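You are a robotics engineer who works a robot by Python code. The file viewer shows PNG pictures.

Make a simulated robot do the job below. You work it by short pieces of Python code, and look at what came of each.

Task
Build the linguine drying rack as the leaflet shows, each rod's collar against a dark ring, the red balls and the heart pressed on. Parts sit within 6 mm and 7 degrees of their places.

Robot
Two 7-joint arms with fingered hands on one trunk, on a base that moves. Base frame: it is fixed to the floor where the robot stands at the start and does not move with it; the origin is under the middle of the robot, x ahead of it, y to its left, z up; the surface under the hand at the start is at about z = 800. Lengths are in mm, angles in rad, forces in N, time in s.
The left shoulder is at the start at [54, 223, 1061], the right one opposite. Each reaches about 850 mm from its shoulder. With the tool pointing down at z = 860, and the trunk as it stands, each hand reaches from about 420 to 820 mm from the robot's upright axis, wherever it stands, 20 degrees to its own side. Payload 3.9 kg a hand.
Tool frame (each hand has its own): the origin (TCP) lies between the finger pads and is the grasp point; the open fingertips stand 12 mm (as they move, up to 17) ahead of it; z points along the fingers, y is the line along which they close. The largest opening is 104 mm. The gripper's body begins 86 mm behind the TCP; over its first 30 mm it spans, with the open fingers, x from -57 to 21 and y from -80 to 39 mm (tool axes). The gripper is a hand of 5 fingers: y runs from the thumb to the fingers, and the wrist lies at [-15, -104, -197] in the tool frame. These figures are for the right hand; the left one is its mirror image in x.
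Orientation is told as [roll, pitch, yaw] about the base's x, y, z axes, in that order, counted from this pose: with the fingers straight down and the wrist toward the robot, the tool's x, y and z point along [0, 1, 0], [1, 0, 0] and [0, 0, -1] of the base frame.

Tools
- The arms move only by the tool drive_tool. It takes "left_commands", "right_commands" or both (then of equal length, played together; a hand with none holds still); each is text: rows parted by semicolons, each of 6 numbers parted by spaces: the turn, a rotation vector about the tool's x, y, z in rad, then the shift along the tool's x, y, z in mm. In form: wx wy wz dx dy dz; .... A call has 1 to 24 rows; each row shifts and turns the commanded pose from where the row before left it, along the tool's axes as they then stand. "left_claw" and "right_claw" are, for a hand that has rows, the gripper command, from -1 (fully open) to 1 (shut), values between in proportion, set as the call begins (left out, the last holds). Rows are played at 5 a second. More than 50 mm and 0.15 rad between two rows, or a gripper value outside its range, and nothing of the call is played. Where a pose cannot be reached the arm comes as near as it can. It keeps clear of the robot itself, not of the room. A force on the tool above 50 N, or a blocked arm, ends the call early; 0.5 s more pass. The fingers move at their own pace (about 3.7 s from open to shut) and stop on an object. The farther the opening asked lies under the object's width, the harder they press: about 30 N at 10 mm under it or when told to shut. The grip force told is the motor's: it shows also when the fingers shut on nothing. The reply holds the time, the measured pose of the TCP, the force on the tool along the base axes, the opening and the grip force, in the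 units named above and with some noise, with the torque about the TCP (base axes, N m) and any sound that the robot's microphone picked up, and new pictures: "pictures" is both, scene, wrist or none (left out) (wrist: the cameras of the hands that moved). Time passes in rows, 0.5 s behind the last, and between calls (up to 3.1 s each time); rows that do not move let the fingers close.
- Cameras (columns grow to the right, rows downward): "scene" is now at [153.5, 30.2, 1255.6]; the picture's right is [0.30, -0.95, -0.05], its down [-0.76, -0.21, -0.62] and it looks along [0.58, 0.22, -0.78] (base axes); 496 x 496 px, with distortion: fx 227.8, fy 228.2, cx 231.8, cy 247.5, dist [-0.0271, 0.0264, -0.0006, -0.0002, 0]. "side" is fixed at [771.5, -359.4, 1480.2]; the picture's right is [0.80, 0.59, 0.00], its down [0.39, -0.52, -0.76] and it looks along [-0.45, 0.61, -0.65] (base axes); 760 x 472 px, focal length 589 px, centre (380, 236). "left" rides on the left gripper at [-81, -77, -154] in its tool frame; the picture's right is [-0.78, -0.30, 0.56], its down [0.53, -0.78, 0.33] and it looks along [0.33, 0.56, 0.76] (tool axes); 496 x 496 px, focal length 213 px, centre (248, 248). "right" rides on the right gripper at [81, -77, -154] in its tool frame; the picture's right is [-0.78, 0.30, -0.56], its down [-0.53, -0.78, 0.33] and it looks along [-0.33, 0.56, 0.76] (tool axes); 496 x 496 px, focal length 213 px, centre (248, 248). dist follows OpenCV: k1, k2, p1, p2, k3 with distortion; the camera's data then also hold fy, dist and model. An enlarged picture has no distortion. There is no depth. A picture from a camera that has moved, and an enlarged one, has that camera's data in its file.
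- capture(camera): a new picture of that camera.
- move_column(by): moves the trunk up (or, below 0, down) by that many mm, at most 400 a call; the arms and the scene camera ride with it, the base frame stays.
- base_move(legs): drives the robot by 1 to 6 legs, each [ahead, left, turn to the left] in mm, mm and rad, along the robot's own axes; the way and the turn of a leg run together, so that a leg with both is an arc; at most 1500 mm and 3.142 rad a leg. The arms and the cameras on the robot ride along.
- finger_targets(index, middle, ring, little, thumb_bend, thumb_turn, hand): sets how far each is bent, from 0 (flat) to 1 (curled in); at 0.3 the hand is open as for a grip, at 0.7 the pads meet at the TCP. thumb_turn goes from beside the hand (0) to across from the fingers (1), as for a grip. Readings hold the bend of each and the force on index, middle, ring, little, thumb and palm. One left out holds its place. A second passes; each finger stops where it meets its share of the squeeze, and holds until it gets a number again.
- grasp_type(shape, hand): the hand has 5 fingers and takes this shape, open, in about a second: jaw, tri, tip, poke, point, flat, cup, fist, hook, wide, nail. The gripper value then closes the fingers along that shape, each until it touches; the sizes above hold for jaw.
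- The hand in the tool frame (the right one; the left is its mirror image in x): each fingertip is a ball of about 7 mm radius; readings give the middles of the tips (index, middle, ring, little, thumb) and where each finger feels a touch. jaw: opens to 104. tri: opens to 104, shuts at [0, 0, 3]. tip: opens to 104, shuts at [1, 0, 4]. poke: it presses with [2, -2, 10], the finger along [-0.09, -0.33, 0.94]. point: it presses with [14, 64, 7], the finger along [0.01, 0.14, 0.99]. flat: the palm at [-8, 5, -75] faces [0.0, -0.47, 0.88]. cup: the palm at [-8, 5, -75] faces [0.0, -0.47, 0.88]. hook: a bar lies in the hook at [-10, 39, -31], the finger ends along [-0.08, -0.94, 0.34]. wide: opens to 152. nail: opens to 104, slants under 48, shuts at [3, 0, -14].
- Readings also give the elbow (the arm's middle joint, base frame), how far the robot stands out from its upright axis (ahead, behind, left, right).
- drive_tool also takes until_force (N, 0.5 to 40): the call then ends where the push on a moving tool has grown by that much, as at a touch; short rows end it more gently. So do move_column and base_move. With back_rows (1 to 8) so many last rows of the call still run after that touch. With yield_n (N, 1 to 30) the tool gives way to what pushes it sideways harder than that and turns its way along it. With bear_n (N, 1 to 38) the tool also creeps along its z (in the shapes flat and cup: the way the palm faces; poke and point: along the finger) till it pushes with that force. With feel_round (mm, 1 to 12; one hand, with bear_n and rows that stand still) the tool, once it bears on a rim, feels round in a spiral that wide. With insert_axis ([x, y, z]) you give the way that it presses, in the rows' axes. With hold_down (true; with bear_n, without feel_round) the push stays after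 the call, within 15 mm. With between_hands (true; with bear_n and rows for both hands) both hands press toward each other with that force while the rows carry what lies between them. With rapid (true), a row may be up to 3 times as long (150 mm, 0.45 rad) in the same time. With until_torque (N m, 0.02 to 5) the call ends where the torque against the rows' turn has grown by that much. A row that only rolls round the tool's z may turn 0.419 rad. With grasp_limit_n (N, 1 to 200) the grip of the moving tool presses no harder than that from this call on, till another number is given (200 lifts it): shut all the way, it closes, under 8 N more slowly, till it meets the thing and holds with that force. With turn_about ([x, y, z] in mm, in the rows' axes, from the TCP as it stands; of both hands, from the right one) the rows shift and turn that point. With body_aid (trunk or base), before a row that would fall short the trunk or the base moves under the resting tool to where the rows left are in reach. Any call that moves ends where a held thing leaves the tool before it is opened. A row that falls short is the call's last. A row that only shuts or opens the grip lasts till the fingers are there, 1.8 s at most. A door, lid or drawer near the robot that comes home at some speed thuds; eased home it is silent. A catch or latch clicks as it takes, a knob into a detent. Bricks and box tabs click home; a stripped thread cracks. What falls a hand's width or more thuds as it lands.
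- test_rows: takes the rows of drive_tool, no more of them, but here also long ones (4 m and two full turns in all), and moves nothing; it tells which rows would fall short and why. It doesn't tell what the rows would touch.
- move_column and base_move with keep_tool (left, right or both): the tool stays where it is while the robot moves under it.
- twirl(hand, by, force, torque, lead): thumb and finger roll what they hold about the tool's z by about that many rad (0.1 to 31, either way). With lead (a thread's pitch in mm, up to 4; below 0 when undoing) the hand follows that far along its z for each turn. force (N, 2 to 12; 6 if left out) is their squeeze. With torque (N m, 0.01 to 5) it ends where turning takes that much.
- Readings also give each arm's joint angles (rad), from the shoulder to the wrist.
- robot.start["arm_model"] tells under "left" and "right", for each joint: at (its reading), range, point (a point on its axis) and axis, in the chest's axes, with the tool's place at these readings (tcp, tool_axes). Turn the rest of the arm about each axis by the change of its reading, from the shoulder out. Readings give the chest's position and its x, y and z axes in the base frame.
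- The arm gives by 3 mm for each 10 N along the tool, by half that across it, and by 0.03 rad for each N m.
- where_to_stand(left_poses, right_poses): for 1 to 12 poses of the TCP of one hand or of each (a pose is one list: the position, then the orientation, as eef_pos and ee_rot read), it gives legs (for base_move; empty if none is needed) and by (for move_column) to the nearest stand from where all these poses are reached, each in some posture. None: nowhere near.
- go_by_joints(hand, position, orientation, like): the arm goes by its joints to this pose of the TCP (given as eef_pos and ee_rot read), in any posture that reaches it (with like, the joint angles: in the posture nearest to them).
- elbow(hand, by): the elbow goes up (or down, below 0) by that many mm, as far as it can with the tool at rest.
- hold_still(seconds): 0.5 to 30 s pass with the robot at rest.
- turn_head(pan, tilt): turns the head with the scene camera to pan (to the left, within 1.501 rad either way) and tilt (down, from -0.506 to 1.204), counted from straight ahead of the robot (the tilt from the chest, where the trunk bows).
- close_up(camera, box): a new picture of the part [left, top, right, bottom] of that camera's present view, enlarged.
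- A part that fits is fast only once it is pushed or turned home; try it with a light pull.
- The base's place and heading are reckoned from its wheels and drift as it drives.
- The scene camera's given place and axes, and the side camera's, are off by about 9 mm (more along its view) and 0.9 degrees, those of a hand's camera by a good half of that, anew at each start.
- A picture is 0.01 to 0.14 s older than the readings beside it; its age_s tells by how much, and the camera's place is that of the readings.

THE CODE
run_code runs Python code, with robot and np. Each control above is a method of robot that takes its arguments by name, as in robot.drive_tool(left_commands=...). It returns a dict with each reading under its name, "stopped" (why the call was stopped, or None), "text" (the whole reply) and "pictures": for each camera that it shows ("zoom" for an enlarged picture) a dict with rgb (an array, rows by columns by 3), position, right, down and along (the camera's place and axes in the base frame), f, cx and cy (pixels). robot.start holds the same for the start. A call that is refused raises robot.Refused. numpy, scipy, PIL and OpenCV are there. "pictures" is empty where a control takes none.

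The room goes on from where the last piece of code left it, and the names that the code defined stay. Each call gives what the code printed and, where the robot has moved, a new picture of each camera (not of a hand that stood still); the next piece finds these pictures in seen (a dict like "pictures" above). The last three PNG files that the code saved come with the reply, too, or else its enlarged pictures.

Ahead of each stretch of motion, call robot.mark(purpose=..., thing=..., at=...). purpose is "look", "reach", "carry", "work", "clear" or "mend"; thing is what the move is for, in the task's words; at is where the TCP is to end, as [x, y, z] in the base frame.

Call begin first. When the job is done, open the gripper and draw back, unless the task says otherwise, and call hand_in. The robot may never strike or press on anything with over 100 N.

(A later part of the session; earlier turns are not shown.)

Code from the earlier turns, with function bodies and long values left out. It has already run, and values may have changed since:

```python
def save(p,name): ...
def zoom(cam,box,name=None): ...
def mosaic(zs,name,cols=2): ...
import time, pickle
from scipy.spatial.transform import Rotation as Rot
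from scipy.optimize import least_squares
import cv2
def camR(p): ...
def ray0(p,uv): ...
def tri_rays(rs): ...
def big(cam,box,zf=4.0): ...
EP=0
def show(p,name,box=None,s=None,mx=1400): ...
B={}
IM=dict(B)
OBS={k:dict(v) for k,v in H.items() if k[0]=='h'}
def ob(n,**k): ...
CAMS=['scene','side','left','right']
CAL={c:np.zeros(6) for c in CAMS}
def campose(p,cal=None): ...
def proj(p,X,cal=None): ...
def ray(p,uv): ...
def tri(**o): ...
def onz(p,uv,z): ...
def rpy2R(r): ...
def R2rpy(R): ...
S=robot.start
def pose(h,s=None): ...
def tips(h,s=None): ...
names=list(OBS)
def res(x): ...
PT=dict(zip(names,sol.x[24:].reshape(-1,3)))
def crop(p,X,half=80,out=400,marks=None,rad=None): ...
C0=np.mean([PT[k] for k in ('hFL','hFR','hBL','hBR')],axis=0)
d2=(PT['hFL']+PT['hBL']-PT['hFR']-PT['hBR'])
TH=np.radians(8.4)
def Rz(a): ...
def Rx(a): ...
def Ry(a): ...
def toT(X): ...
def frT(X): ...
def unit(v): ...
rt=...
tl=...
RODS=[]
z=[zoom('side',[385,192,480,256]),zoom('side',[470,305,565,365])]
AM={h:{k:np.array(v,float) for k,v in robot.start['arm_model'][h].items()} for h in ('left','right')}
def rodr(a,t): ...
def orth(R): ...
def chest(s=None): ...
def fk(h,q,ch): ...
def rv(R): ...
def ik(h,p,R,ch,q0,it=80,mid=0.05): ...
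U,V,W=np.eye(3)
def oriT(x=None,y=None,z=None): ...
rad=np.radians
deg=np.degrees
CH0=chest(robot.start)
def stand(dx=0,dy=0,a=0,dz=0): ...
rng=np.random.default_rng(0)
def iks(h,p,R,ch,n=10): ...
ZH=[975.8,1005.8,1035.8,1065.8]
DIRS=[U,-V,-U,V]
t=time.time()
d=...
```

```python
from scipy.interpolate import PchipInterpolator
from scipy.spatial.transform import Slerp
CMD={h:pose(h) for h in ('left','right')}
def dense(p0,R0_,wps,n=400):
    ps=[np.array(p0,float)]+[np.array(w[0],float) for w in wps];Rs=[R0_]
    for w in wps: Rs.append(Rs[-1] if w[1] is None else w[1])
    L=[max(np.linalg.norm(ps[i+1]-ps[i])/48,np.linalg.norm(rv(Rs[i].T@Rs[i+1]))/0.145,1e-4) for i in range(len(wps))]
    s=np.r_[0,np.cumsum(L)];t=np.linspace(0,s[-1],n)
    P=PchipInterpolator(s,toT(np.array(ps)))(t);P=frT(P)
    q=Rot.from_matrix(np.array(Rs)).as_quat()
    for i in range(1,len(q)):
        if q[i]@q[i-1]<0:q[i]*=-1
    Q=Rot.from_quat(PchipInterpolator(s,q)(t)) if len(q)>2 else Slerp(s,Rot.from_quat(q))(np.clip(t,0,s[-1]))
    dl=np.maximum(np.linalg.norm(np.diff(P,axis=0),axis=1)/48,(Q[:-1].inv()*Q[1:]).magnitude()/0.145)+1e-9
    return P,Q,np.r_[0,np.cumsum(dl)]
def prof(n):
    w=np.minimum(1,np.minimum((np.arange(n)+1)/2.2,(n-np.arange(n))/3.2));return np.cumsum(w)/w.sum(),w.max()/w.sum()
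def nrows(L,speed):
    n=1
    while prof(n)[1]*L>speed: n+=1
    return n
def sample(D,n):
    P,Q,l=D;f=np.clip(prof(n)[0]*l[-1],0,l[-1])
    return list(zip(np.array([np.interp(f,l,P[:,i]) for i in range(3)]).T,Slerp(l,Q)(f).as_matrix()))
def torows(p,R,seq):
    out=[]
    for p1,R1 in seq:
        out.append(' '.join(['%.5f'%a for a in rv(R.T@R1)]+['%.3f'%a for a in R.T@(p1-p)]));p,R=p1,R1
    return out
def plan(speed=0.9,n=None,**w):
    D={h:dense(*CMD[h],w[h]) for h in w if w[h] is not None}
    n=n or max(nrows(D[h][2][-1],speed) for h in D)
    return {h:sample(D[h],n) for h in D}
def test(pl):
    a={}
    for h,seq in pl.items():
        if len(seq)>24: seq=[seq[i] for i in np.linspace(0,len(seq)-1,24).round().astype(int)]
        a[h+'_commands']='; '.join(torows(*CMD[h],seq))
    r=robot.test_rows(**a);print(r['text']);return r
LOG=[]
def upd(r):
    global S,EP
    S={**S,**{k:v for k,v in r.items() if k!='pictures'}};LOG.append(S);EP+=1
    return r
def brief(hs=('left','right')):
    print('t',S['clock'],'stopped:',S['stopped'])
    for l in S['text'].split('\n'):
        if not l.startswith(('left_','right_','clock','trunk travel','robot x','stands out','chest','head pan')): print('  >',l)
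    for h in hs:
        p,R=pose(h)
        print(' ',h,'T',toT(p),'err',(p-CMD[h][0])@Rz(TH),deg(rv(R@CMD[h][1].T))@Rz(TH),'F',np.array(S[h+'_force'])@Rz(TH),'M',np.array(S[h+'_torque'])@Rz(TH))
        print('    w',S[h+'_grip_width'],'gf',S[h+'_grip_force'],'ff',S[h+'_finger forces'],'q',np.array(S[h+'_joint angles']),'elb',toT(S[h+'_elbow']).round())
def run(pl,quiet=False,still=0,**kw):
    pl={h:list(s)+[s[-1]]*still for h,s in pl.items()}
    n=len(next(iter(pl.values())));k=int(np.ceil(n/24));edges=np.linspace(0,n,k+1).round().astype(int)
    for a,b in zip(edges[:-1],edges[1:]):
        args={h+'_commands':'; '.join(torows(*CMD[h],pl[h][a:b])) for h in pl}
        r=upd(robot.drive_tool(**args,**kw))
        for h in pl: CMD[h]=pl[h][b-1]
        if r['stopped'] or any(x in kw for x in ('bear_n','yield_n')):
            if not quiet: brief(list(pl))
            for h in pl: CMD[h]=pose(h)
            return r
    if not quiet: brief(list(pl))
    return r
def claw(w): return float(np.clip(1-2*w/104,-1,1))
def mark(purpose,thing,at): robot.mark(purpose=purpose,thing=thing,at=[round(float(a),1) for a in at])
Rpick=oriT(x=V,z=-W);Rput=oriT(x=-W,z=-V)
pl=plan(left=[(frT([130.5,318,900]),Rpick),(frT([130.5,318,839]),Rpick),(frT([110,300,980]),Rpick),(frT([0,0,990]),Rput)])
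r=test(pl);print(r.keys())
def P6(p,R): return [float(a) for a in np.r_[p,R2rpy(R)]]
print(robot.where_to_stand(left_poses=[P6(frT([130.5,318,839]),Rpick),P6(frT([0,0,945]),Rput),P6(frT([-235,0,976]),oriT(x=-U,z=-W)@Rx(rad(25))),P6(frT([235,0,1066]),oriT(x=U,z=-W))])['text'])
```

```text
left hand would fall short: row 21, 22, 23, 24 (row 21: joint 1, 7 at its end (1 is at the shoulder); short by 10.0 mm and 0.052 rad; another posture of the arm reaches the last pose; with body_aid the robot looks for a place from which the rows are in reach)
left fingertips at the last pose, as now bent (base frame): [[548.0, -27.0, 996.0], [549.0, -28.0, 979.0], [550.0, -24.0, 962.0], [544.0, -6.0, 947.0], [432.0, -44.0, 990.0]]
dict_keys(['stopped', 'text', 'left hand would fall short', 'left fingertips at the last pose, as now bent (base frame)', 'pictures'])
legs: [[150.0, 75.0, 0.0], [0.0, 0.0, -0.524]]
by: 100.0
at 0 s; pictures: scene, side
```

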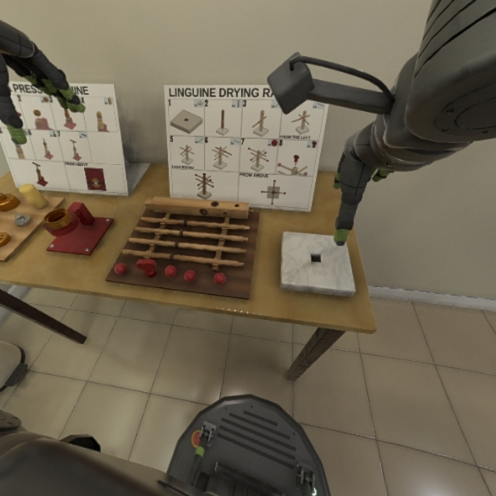

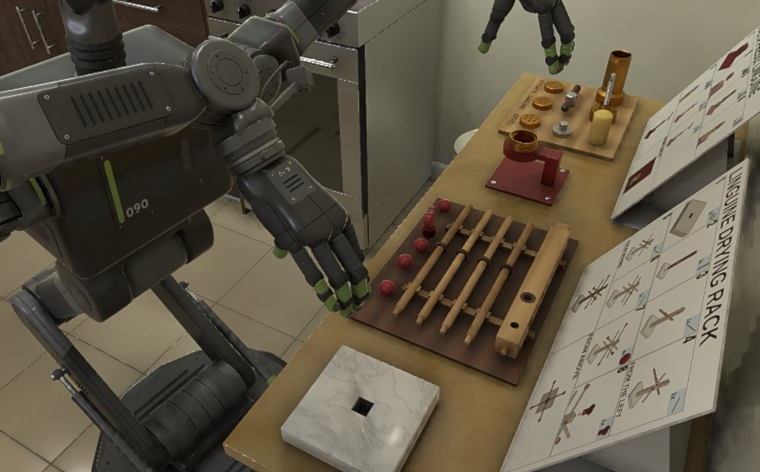

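```python
def handsph(h,w=30):
    a=w/2+7
    s=[(-15,-104,-197,58),(-15,-72,-154,42),(-15,-52,-127,40),(-15,-30,-100,33),(-33,0,-75,24),(0,0,-75,24),(8,-35,-75,22),(3,-a*.6-20,-40,13),(0,-a*.85-8,-18,10),(0,-a,5,8),(86,-86,-166,26),(50,-80,-160,14),(55,-100,-185,12)]
    for x0,x1,dz in((13,6,0),(-8,-11,0),(-28,-27,-3),(-48,-43,-16)):
        s+=[(x0,25,-62+dz*.3,13),((x0+x1)/2,a*.5+28,-30+dz*.6,10),(x1,a*.8+13,-10+dz,9),(x1,a,5+dz,8)]
    s=np.array(s,float)
    if h=='left': s[:,0]*=-1
    return s
def armsph(h,q,ch,w=30):
    t,R,P,A=fk(h,q,ch);s=handsph(h,w);out=[np.c_[t+s[:,:3]@R.T,s[:,3]]]
    out.append(np.c_[np.linspace(P[3],P[5],7)[:-1],np.full(6,55)]);out.append(np.c_[np.linspace(P[2],P[3],4)[1:-1],np.full(2,60)])
    return np.vstack(out)
def boxd(X,lo,hi):
    d=np.maximum(np.maximum(np.array(lo)-X,X-np.array(hi)),0);return np.linalg.norm(d,axis=1)
def selfd(sp,ch):
    X=(sp[:-2,:3]-ch[0])@ch[1];r=sp[:-2,3]
    return min((boxd(X,[-100,-165,-230],[115,165,70])-r).min(),(boxd(X,[-80,-85,70],[115,85,270])-r).min())
def track(h,seq,ch,q0,w=30):
    q=q0;m=9;e=0;sd=999;qs=[]
    for p,R in seq:
        q,ee,mm,P=ik(h,p,R,ch,q,25);m=min(m,mm,(q[3]-0.45));e=max(e,ee);qs.append(q)
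        if ee>3: return None
        sd=min(sd,selfd(armsph(h,q,ch,w),ch))
    return min(m,sd/100),qs
def best(h,cands,ch,n=3):
    b=(-1,None,None)
    for tag,seq in cands:
        for m,q,P in iks(h,*seq[0],ch,n)[:2]:
            o=track(h,seq,ch,q)
            if o and o[0]>b[0]: b=(o[0],tag,o[1])
    return b
def rodc(d,z,rolls): return [(ro,[(frT(z*W-d*g),oriT(x=-d,z=-W)@Rx(rad(ro))) for g in (225,140,50)]) for ro in rolls]
def ballc(h,d,z,rolls,g=185): return [(ro,[(frT(z*W-d*g),oriT(x=W if h=='right' else -W,z=d)@Rz(rad(ro)))]) for ro in rolls]
tasks={'front':('left',rodc(U,976,(0,20,40))),'left':('left',rodc(-V,1006,(0,25))),'behind':('left',rodc(-U,1066,(-30,-10,10))),'right':('left',rodc(V,1066,(30,50,70))),
'hold':('right',[(0,[(frT([0,0,945]),oriT(x=W,z=V))])]),'ballL':('left',ballc('left',-V,1066,(0,-60,60))),'ballR':('right',ballc('right',V,1006,(0,-60,60))),
'pickL':('left',[(a,[(frT([-80,447,820]),Rz(rad(a))@Rpick)]) for a in (0,-40)]),'pickR':('right',[(a,[(frT([-77,277,820]),Rz(rad(a))@Rpick)]) for a in (0,40)]),'post':('left',[(0,[(frT([130,318,839]),Rpick)])])}
t=time.time()
for st in [(0,0,0,200),(50,0,0,200),(50,0,-.3,200),(50,0,-.3,120),(80,75,-.4,200),(50,-100,0,200),(80,-150,0,200),(60,-150,-.2,200),(100,-250,0,200)]:
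    ch=stand(*st);print(st,{k:(lambda b:(round(float(b[0]),2),b[1]))(best(h,c,ch)) for k,(h,c) in tasks.items()})
print(time.time()-t)
```

```text
(0, 0, 0, 200) {'front': (-1.0, None), 'left': (0.59, 25), 'behind': (-1.0, None), 'right': (-1.0, None), 'hold': (0.69, 0), 'ballL': (0.91, 60), 'ballR': (0.94, 60), 'pickL': (0.64, -40), 'pickR': (0.26, 40), 'post': (0.82, 0)}
(50, 0, 0, 200) {'front': (-1.0, None), 'left': (0.39, 25), 'behind': (0.27, -30), 'right': (-1.0, None), 'hold': (0.73, 0), 'ballL': (0.47, 60), 'ballR': (0.88, 60), 'pickL': (0.54, -40), 'pickR': (0.25, 40), 'post': (0.71, 0)}
(50, 0, -0.3, 200) {'front': (0.29, 20), 'left': (0.04, 25), 'behind': (0.59, 10), 'right': (0.21, 30), 'hold': (0.55, 0), 'ballL': (0.61, 60), 'ballR': (0.91, 60), 'pickL': (0.52, -40), 'pickR': (0.03, 40), 'post': (0.58, 0)}
(50, 0, -0.3, 120) {'front': (0.27, 0), 'left': (0.08, 25), 'behind': (0.55, -10), 'right': (0.18, 30), 'hold': (0.61, 0), 'ballL': (0.4, 60), 'ballR': (0.94, 60), 'pickL': (0.34, -40), 'pickR': (-1.0, None), 'post': (0.42, 0)}
(80, 75, -0.4, 200) {'front': (0.28, 20), 'left': (-1.0, None), 'behind': (0.36, -30), 'right': (-1.0, None), 'hold': (0.44, 0), 'ballL': (0.32, 60), 'ballR': (0.71, 60), 'pickL': (0.32, -40), 'pickR': (0.13, 40), 'post': (0.38, 0)}
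(50, -100, 0, 200) {'front': (-1.0, None), 'left': (0.11, 0), 'behind': (0.25, -10), 'right': (0.14, 50), 'hold': (0.89, 0), 'ballL': (0.51, 0), 'ballR': (0.73, 60), 'pickL': (0.84, -40), 'pickR': (-1.0, None), 'post': (0.89, 0)}
(80, -150, 0, 200) {'front': (0.13, 0), 'left': (0.11, 25), 'behind': (0.5, -10), 'right': (0.29, 50), 'hold': (0.85, 0), 'ballL': (0.67, 60), 'ballR': (0.68, 0), 'pickL': (0.87, -40), 'pickR': (-1.0, None), 'post': (0.89, 0)}
(60, -150, -0.2, 200) {'front': (0.12, 0), 'left': (0.26, 25), 'behind': (0.56, -30), 'right': (0.5, 30), 'hold': (0.66, 0), 'ballL': (0.66, 60), 'ballR': (0.83, 60), 'pickL': (0.66, 0), 'pickR': (-1.0, None), 'post': (0.85, 0)}
(100, -250, 0, 200) {'front': (-1.0, None), 'left': (0.32, 25), 'behind': (0.51, 10), 'right': (0.15, 50), 'hold': (0.56, 0), 'ballL': (0.56, 0), 'ballR': (0.61, 0), 'pickL': (0.83, 0), 'pickR': (-1.0, None), 'post': (0.95, 0)}
7.938523054122925
at 0 s; pictures: none, as the robot has not moved
```

```python
mark('reach','post',frT([130.5,318,839]))
upd(robot.move_column(by=190,keep_tool='both'));brief();print(S['text'])
CMD={h:pose(h) for h in ('left','right')}
Rhold=oriT(x=W,z=V)
pl=plan(left=[(frT([130.5,318,900]),Rpick),(frT([130.5,318,839]),Rpick),(frT([110,300,980]),Rpick),(frT([0,0,990]),Rput),(frT([0,0,945]),Rput)])
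r=test(pl)
r=test(plan(right=[(frT([0,-110,950]),Rhold),(frT([0,0,950]),Rhold)]))
```

```text
t 3.6 stopped: None
  left T [  10.24  475.11 1111.6 ] err [-0.03 -0.2  -0.3 ] [ 0.02  0.11 -0.  ] F [ 0.58  0.52 -0.5 ] M [ 0.   -0.04  0.  ]
    w 103.4 gf 0.1 ff [0.0, 0.0, 0.0, 0.0, 0.0, 0.0] q [-0.21  1.7   0.29  1.92  1.44 -1.    0.46] elb [-362.  638. 1301.]
  right T [ -54.58   14.24 1025.8 ] err [-0.71 -1.41 -1.7 ] [0.01 0.06 0.  ] F [1.43 0.8  0.4 ] M [ 0.03 -0.02 -0.04]
    w 103.5 gf 0.1 ff [0.0, 0.0, 0.1, 0.1, 0.1, 0.0] q [ 1.94  0.33 -2.08  2.02 -2.11  1.19 -1.27] elb [-221. -250. 1362.]
clock: 3.6
left_eef_pos: [432.5, 439.5, 1111.6]
left_ee_rot: [-0.003, 0.002, 0.0]
left_force: [0.5, 0.6, -0.5]
left_torque: [0.01, -0.04, 0.0]
left_grip_width: 103.4
left_grip_force: 0.1
left_shape: jaw
left_bend: [0.3, 0.3, 0.3, 0.3, 0.3, 0.97]
left_finger forces: [0.0, 0.0, 0.0, 0.0, 0.0, 0.0]
left_fingertips: [[-5.8, 58.1, 2.4], [10.7, 58.8, 4.1], [27.8, 60.0, 0.4], [42.7, 56.6, -19.1], [-0.2, -58.5, 2.0]]
left_joint angles: [-0.213, 1.696, 0.288, 1.923, 1.44, -1.004, 0.463]
left_elbow: [40.3, 545.9, 1301.0]
right_eef_pos: [435.7, -25.9, 1025.8]
right_ee_rot: [0.0, 0.003, 0.0]
right_force: [1.3, 1.0, 0.4]
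right_torque: [0.03, -0.02, -0.04]
right_grip_width: 103.5
right_grip_force: 0.1
right_shape: jaw
right_bend: [0.3, 0.3, 0.3, 0.3, 0.3, 0.97]
right_finger forces: [0.0, 0.0, 0.1, 0.1, 0.1, 0.0]
right_fingertips: [[5.8, 57.6, 3.4], [-11.0, 59.5, 4.9], [-27.4, 59.9, -0.5], [-43.5, 57.6, -19.3], [-0.2, -58.8, 2.5]]
right_joint angles: [1.936, 0.326, -2.077, 2.021, -2.107, 1.185, -1.271]
right_elbow: [309.2, -311.5, 1361.9]
trunk travel left (down, up): [-374.0, 17.0]
robot x, y, heading: [1.0, -1.3, 0.002]
stands out: [512.0, 317.0, 617.0, 379.0]
chest position: [-28.4, 1.6, 1258.0]
chest axes: [[1.0, 0.0, -0.0028], [0.0, 1.0, -0.0018], [0.0028, 0.0018, 1.0]]
head pan, tilt: [0.311, 0.754]
left hand would fall short: row 6, 7, 8, 9, 10, 17, 18, 19, 20, 21, 22, 23, 24 (row 6: joint 1, 2 at its end (1 is at the shoulder); short by 6.0 mm and 0.0 rad; another posture of the arm reaches the last pose; with body_aid the robot looks for a place from which the rows are in reach)
left fingertips at the last pose, as now bent (base frame): [[548.0, -27.0, 952.0], [550.0, -28.0, 935.0], [550.0, -24.0, 918.0], [544.0, -5.0, 903.0], [433.0, -43.0, 945.0]]
every row is in reach
right fingertips at the last pose, as now bent (base frame): [[548.0, -21.0, 958.0], [549.0, -20.0, 941.0], [550.0, -24.0, 924.0], [551.0, -43.0, 909.0], [433.0, -39.0, 952.0]]
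at 4 s; pictures: scene, side
```

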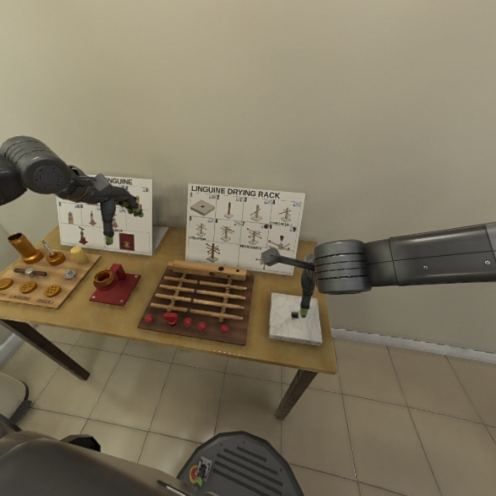

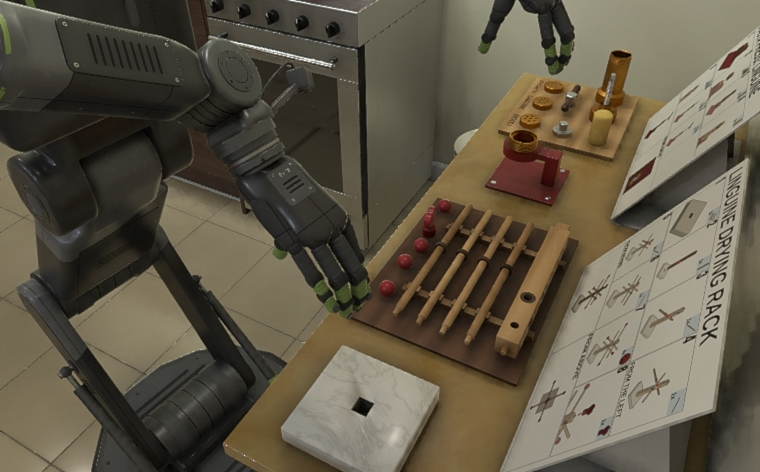

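```python
IM['s1']=big('scene',[60,170,345,385],5)
def leafd(sp):
    X=toT(sp[:,:3]);n=unit([-260,0,150]);e=unit([150,0,260]);Y=X-[182,0,804]
    a=Y@e;b=Y@n
    d=np.sqrt(np.maximum(a-300,0)**2+np.maximum(np.maximum(-3-X[:,1],X[:,1]-960),0)**2+np.maximum(b,0)**2)
    return min((d-sp[:,3]).min(),(400-X[:,0]-sp[:,3]).min())
ch=chest();ppre=frT([128,318,935])
qg,e,m,P=ik('left',ppre,Rpick,ch,[0.8,0.8,-0.7,1.5,0.8,-1.1,0.7]);print(qg,e,m,toT(P[3]))
q0=np.array(S['left_joint angles']);ok=True
for s in np.linspace(0,1,8):
    q=q0+(qg-q0)*s;t_,R_,P,A=fk('left',q,ch);d=leafd(armsph('left',q,ch,104));print(toT(t_),d);ok&=d>20
print(track('left',[(frT([130.5,318,839]),Rpick),(frT([110,300,980]),Rpick),(frT([0,0,990]),Rput),(frT([0,0,941]),Rput)],ch,qg))
if ok and e<1:
    mark('reach','post',frT([130.5,318,839]))
    upd(robot.go_by_joints(hand='left',position=P6(ppre,Rpick)[:3],orientation=P6(ppre,Rpick)[3:],like=[float(a) for a in qg]))
    CMD['left']=(ppre,Rpick);brief()
```

```text
[ 0.9   0.81 -0.95  1.54  0.68 -1.16  0.8 ] 4.0966397654157846e-05 0.8424427447942657 [-215.57  518.79 1119.5 ]
[   8.15  472.83 1112.5 ] 241.73179060624923
[  13.18  505.98 1078.55] 221.3447128857353
[  20.58  516.62 1037.93] 194.54272444372353
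[ 33.2  505.05 997.13] 162.6534161864247
[ 51.6  474.22 962.47] 128.95755129333753
[ 74.71 429.02 938.86] 97.02201007560386
[100.73 375.13 929.28] 70.12803378597906
[128. 318. 935.] 50.6340771615468
(np.float64(0.7191435323345201), [array([ 0.78,  0.73, -1.  ,  1.36,  0.57, -0.95,  0.82]), array([ 0.98,  0.84, -0.98,  1.67,  0.72, -1.29,  0.87]), array([ 0.38,  0.45, -0.83,  1.66,  0.8 , -0.03,  1.35]), array([ 0.44,  0.47, -1.  ,  1.5 ,  0.85,  0.17,  1.35])])
t 7.2 stopped: None
  left T [128.52 317.75 934.9 ] err [ 0.52 -0.25 -0.1 ] [-0.11  0.29  0.02] F [ 0.56 -0.29  0.1 ] M [0.04 0.05 0.02]
    w 103.6 gf 0.0 ff [0.0, 0.0, 0.0, 0.0, 0.0, 0.1] q [ 0.9   0.82 -0.96  1.55  0.68 -1.16  0.81] elb [-215.  520. 1126.]
  right T [ -54.55   15.14 1026.  ] err [0.03 0.9  0.2 ] [0. 0. 0.] F [-0.04 -0.3  -0.8 ] M [ 0.02  0.02 -0.02]
    w 103.5 gf 0.0 ff [0.0, 0.1, 0.1, 0.1, 0.0, 0.1] q [ 1.93  0.32 -2.08  2.02 -2.11  1.19 -1.26] elb [-221. -249. 1363.]
at 7 s; pictures: scene, left, side, 106_zoom.png, 107_zoom.png, 108_zoom.png
```

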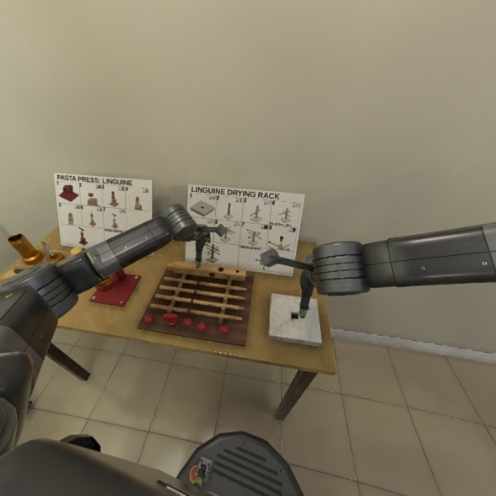

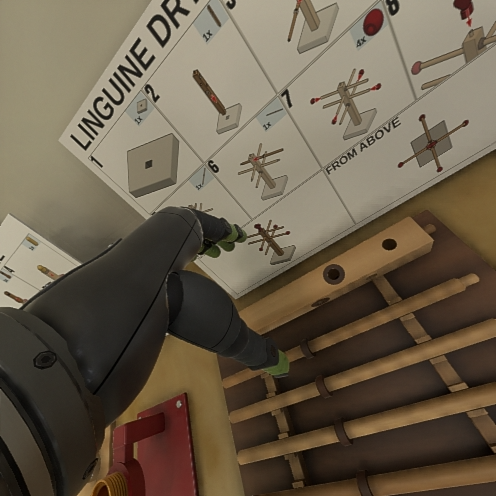

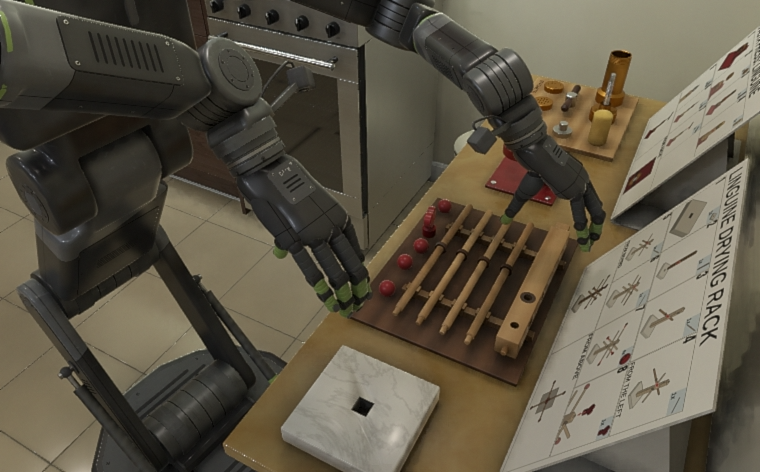

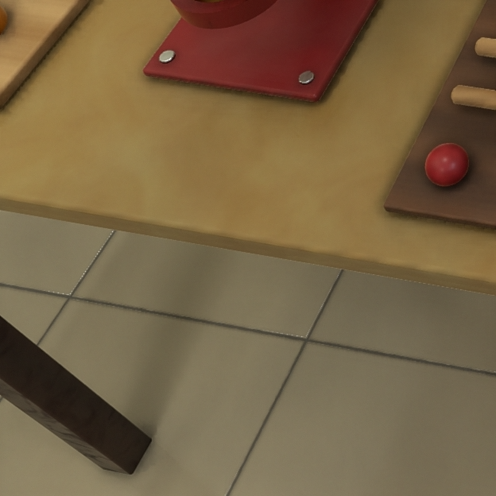

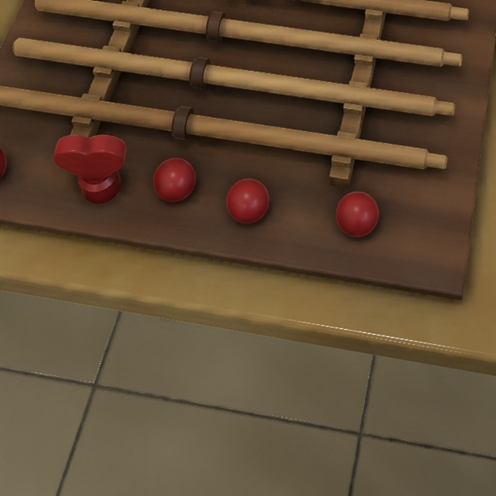

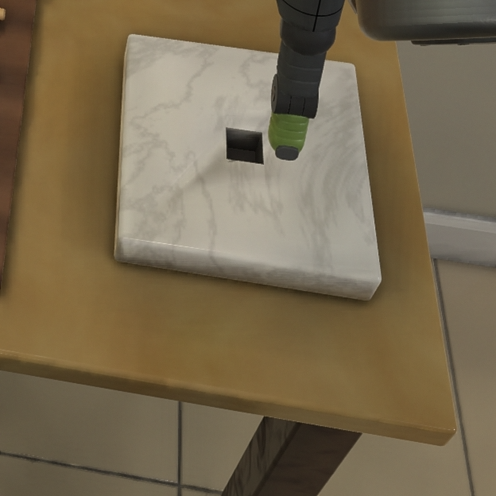

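```python
IM['l1']=big('left',[130,0,496,496],3)
def overlay(p,pts,r=6):
    im=p['rgb'].copy()
    for X in pts:
        u=proj(p,X)
        if np.all(np.abs(u)<1e4): cv2.drawMarker(im,(int(u[0]),int(u[1])),(0,255,255),cv2.MARKER_CROSS,2*r,1)
    return im
show(overlay(IM['l1'],PT.values()),'a.png',mx=1600);show(overlay(IM['s1'],PT.values()),'b.png',mx=1600)
```

```text
at 7 s; pictures: a.png, b.png
```

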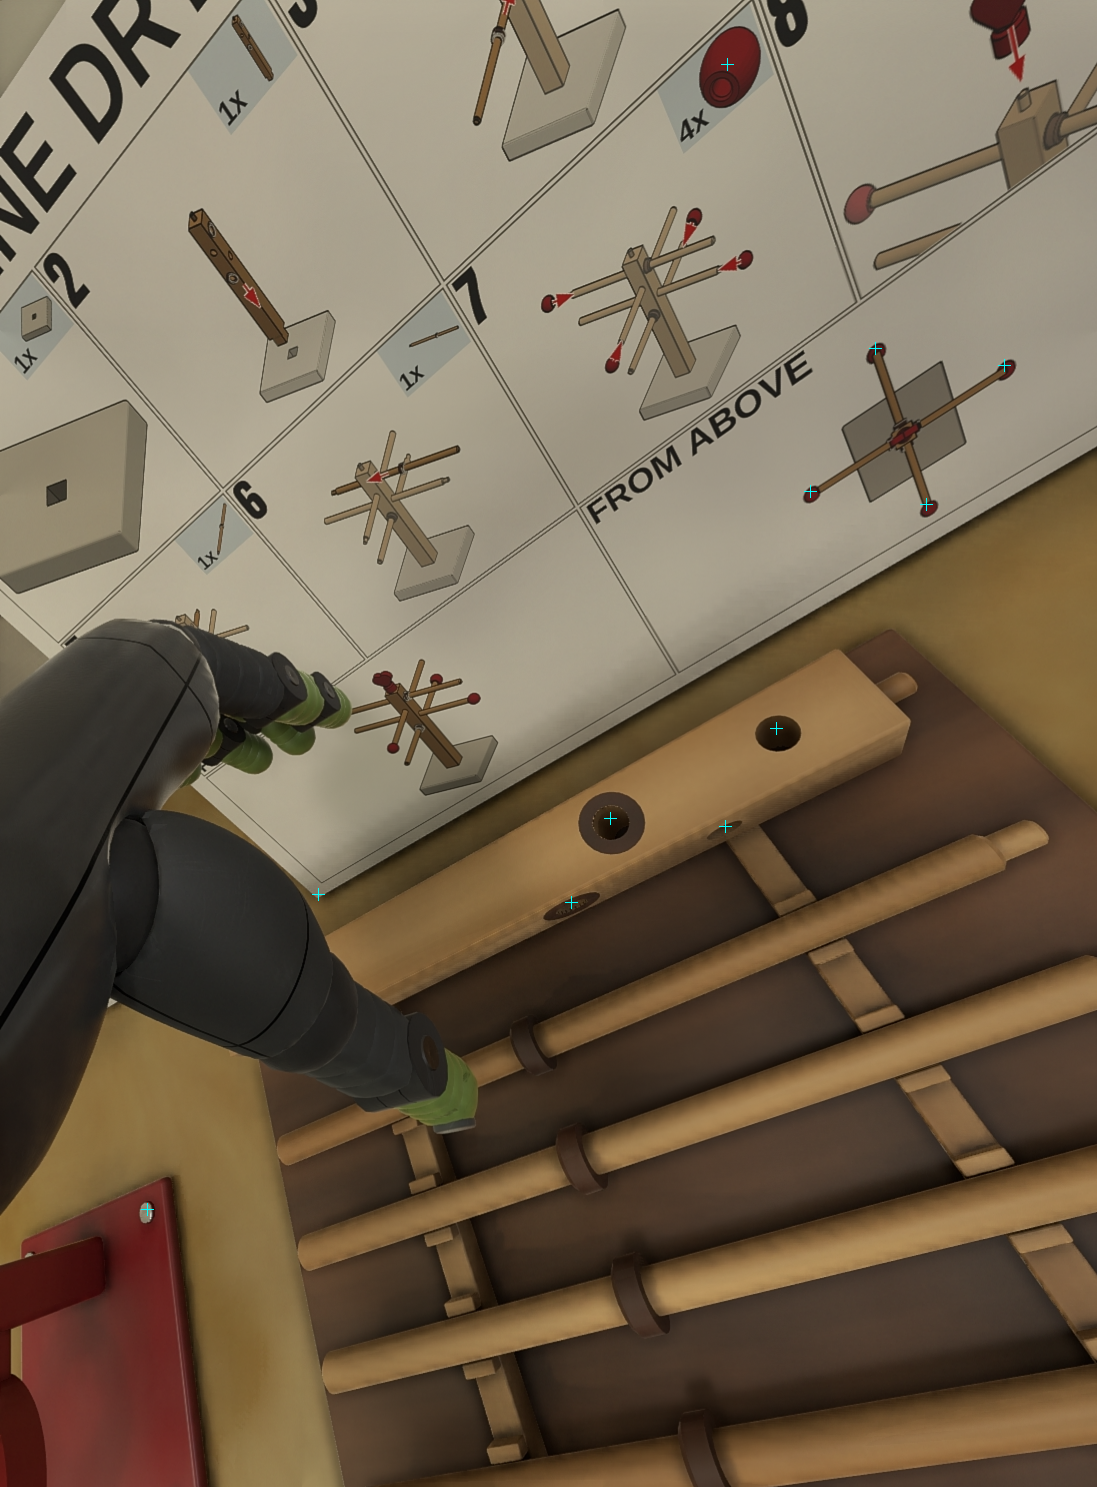

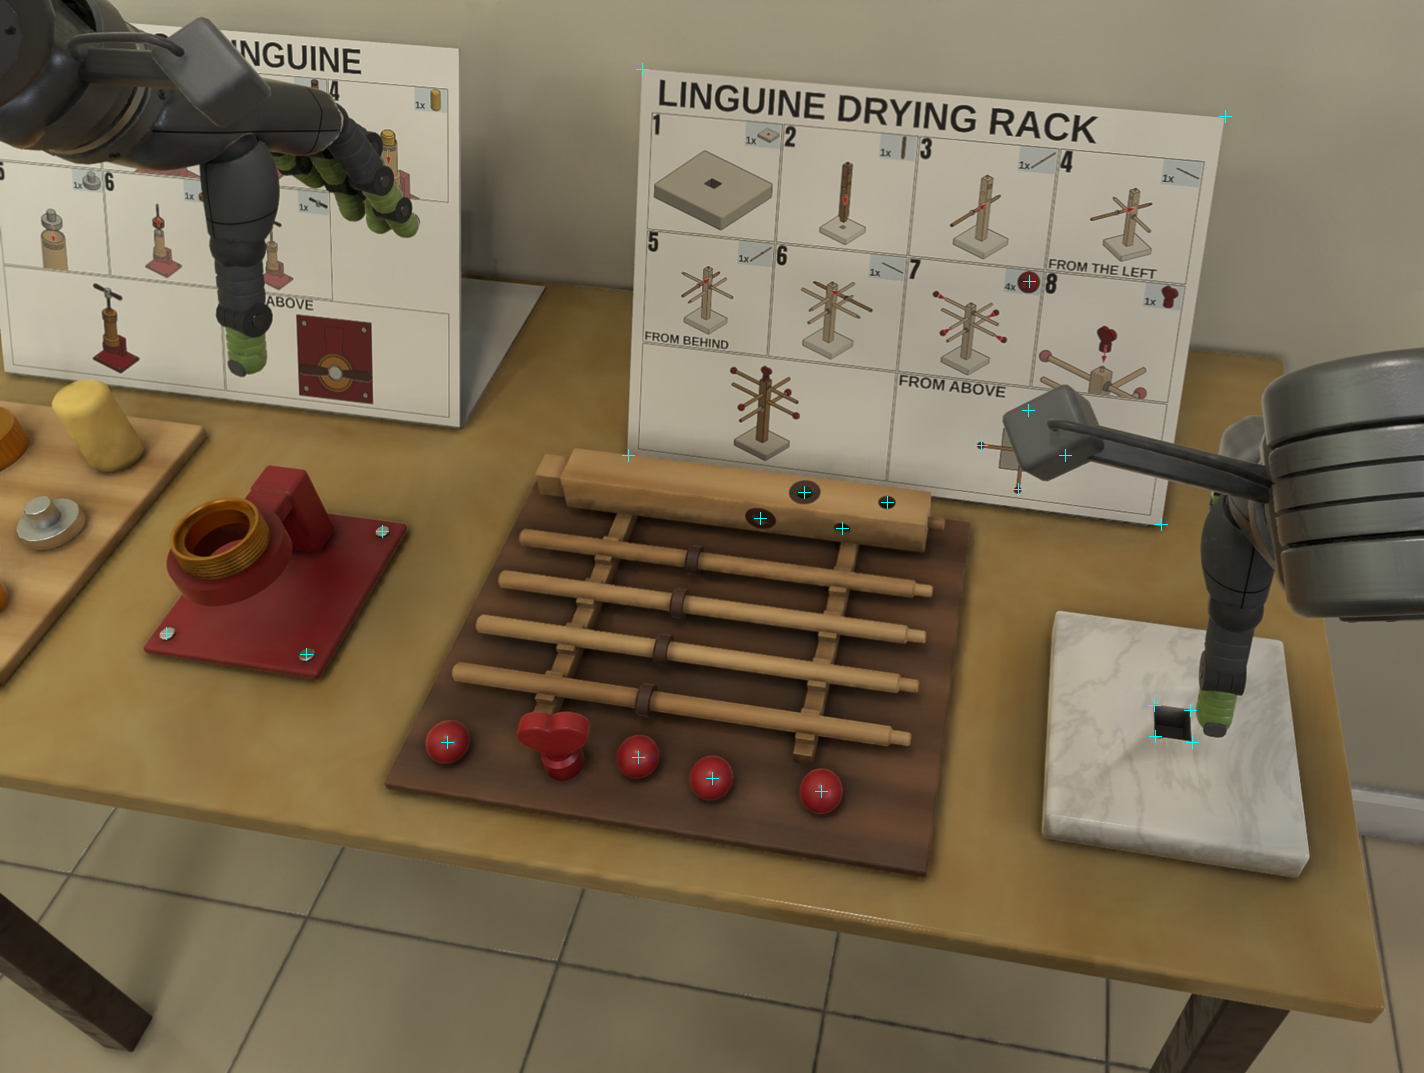

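```python
for n,uv in dict(Lt=(876.5,353),Ll=(811.5,495),Lr=(1006,369),Lb=(928,509),L7=(730,67),p2=(611.5,823),p4=(778,733),p1=(572,907),p3=(724.5,829.5),sBR=(146,1212)).items(): ob(n,l1=uv)
for n,uv in dict(Ll=(980.5,445),Lb=(1018,489),L7=(1029,282),LTL=(642,69),LTR=(1225,117),LBR=(1160,523),p2=(804.5,492),p4=(887,502.5),p1=(760,518),b1=(447.5,742),b2=(638,756.5),b3=(711.5,777.5),b4=(821,791),sBR=(382,531),sFR=(307,654.5),sFL=(167,633)).items(): ob(n,s1=uv)
GROUPS=[['b1','b2','b3','b4'],['sBR','sFR','sFL'],['p2','p4'],['p1','p3'],['LBL','LBR'],['LTL','LTR'],['hFL','hFR','hBL','hBR']]
def bundle():
    global PT
    names=[n for n in OBS if len(OBS[n])>1]
    X0=np.array([tri(**OBS[n])[0] for n in names]);lab=[]
    def res(x):
        cal={c:x[6*i:6*i+6] for i,c in enumerate(CAMS)};X=dict(zip(names,x[24:].reshape(-1,3)));r=[];lab.clear()
        for n in names:
            for k,uv in OBS[n].items(): r+=list((proj(IM[k],X[n],cal)-uv)/0.6);lab.extend([(n,k)]*2)
        for c in CAMS:
            s=1 if c in('scene','side') else 0.55
            r+=list(cal[c]/(s*np.array([4.5,4.5,7,9,9,9])))
        for g in GROUPS:
            z=np.array([X[n][2] for n in g]);r+=list((z-z.mean())/0.2)
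        return np.array(r)
    sol=least_squares(res,np.r_[np.concatenate([CAL[c] for c in CAMS]),X0.ravel()],loss='soft_l1',f_scale=2)
    print('rms',np.sqrt(np.mean(sol.fun**2)),[(lab[i],round(sol.fun[i],1)) for i in range(len(lab)) if abs(sol.fun[i])>2.5])
    sd=np.sqrt(np.diag(np.linalg.inv(sol.jac.T@sol.jac)))
    for i,c in enumerate(CAMS): CAL[c]=sol.x[6*i:6*i+6];print(c,CAL[c],sd[6*i:6*i+6])
    PT=dict(zip(names,sol.x[24:].reshape(-1,3)));print('sd',sd[24:27])
bundle()
for n in ('hFL','hFR','hBR','hBL','p1','p2','p3','p4','b1','b2','b3','b4'): print(n,toT(PT[n]))
up=toT(PT['p2'])[0];zp=toT(PT['p2'])[2]-16
pg=frT([up,318,zp+4.5]);print(toT(pg))
if abs(up-130.5)<3 and abs(zp-834.6)<3:
    pl=plan(left=[(pg,Rpick)],right=[(frT([0,-150,950]),Rhold)]);print(len(pl['left']))
    if 'every row' in test(pl)['text']:
        mark('reach','post',pg);run(pl,left_claw=claw(46),right_claw=claw(70));print(S['left_fingertips'])
        mosaic([zoom('side',[460,220,620,320]),zoom('left',[170,200,370,400])],'a.png')
```

```text
rms 0.6155896249412203 [(('p3', 'l0'), np.float64(-3.3))]
scene [-6.82  3.24  3.89  3.78 -4.8   3.67] [2.05 1.3  1.75 1.23 1.13 1.18]
side [-5.01  5.69  4.8   4.47 -6.82  2.03] [2.19 2.11 2.13 1.   1.67 1.47]
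left [ 2.57 -0.17  4.79 -9.09 -2.11  3.85] [1.63 1.47 1.85 1.26 0.92 1.16]
right [ 2.46 -0.43 -2.52 -1.47  0.91 -5.01] [1.89 1.37 1.83 1.88 1.54 1.5 ]
sd [1.42 1.77 1.87]
hFL [-13.26  10.77 824.74]
hFR [-13.21 -11.69 824.86]
hBR [  9.04 -11.53 824.86]
hBL [  9.1   10.76 824.67]
p1 [112.07 288.57 833.22]
p2 [128.03 258.67 849.02]
p3 [112.03 228.69 833.24]
p4 [128.08 198.84 848.95]
b1 [-82.82 445.3  815.63]
b2 [-73.26 324.47 815.68]
b3 [-79.39 275.95 815.67]
b4 [-76.95 208.36 815.57]
[128.03 318.   837.52]
14
every row is in reach
left fingertips at the last pose, as now bent (base frame): [[630.0, 304.0, 834.0], [629.0, 321.0, 833.0], [627.0, 338.0, 837.0], [622.0, 352.0, 856.0], [514.0, 293.0, 835.0]]
right fingertips at the last pose, as now bent (base frame): [[570.0, -169.0, 958.0], [571.0, -168.0, 941.0], [572.0, -172.0, 924.0], [572.0, -191.0, 909.0], [454.0, -188.0, 952.0]]
t 11.0 stopped: None
  > left joints allow a turn about the tool's z of: [1.571, -1.745]
  > right joints allow a turn about the tool's z of: [1.222, -0.698]
  left T [127.89 316.93 836.5 ] err [-0.14 -1.07 -1.02] [-0.11  0.29  0.02] F [ 0.14 -0.42  0.4 ] M [-0.   -0.01 -0.05]
    w 46.3 gf 0.0 ff [0.1, 0.0, 0.0, 0.1, 0.1, 0.0] q [ 0.77  0.73 -0.99  1.37  0.56 -0.96  0.83] elb [-224.  500. 1087.]
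  right T [  -1.36 -148.28  953.  ] err [-1.36  1.72  3.  ] [-0.27 -0.11  0.08] F [ 0.38 -0.16 -0.8 ] M [-0.   -0.02  0.  ]
    w 71.3 gf 0.0 ff [0.1, 0.0, 0.0, 0.0, 0.0, 0.0] q [ 1.22  0.76 -2.17  1.09 -2.27 -1.07 -1.05] elb [-307. -358. 1161.]
[[-5.6, 30.0, 4.3], [10.5, 29.9, 4.3], [27.1, 31.2, -0.9], [44.0, 33.4, -12.7], [-1.0, -31.4, 3.0]]
at 11 s; pictures: scene, right, left, side, a.png
```

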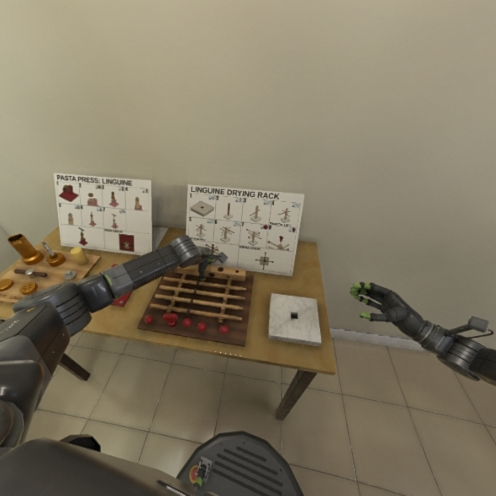

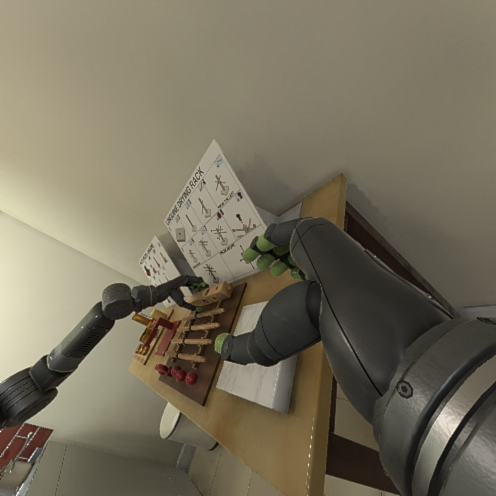

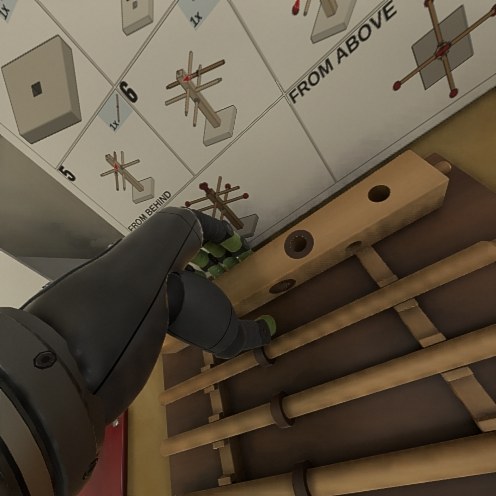

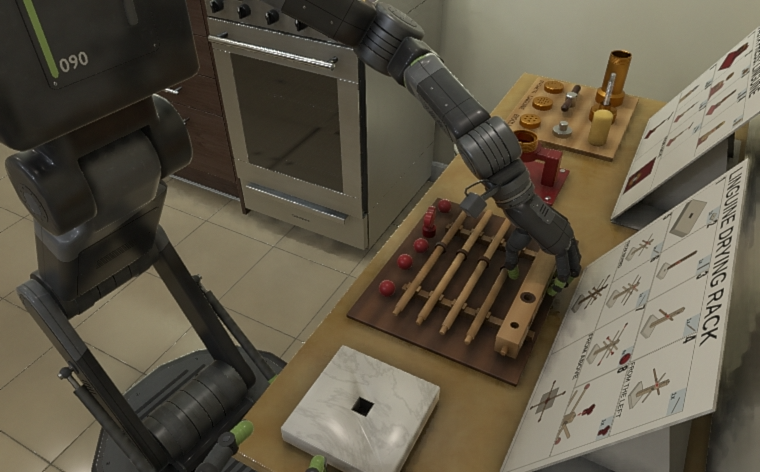

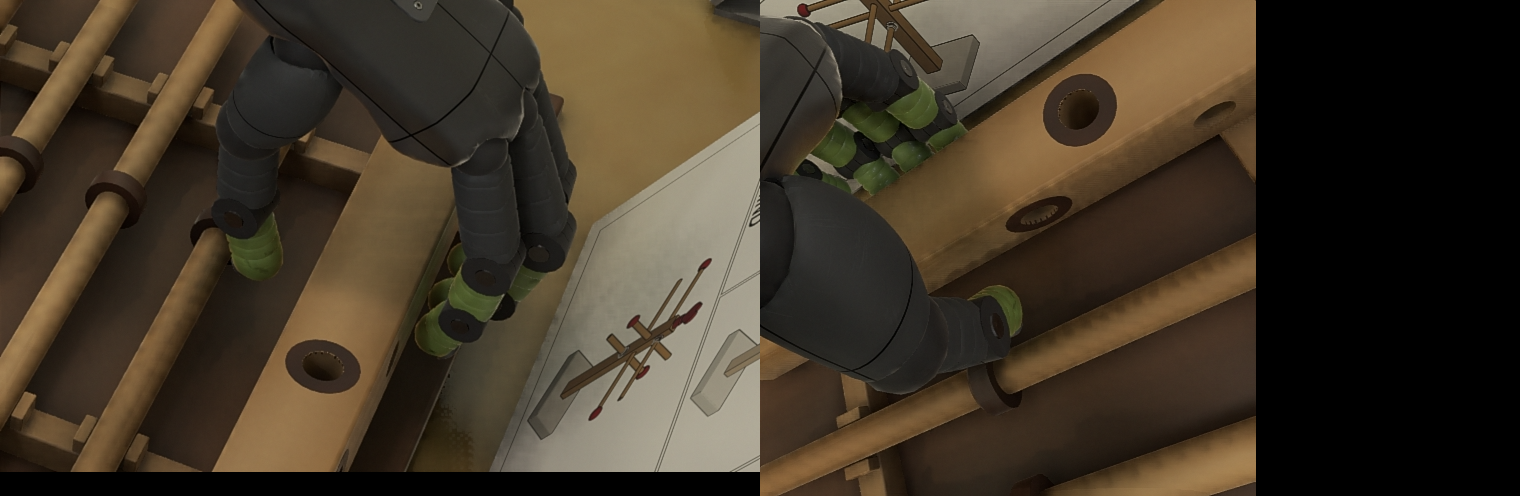

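```python
IM['l2']=big('left',[166,0,496,330],3)
IM['r1']=big('right',[140,130,300,410],5)
def grip(h,c,n=3,**kw):
    return run({h:[CMD[h]]*n},**{h+'_claw':c},**kw)
grip('left',1.0,5);print(S['left_fingertips'],S['left_bend'])
show(overlay(IM['l2'],PT.values()),'a.png',mx=1600);show(overlay(IM['r1'],PT.values()),'b.png',mx=1600)
mosaic([zoom('side',[460,220,620,320]),zoom('left',[170,200,370,400])],'c.png')
```

```text
t 13.4 stopped: None
  > left joints allow a turn about the tool's z of: [1.571, -1.745]
  left T [127.92 317.13 836.3 ] err [-0.11 -0.87 -1.22] [-0.11  0.17  0.02] F [-0.03  0.51  0.1 ] M [0.01 0.01 0.  ]
    w 26.6 gf 29.9 ff [16.1, 6.6, 3.0, 0.9, 26.6, 0.0] q [ 0.77  0.73 -0.99  1.37  0.56 -0.96  0.83] elb [-224.  500. 1087.]
[[-5.6, 24.7, 4.3], [10.0, 22.9, 2.7], [26.4, 20.6, -1.1], [43.1, 20.2, -12.0], [-1.7, -17.6, 2.0]] [0.57, 0.58, 0.6, 0.62, 0.61, 1.0]
at 13 s; pictures: scene, left, side, a.png, b.png, c.png
```

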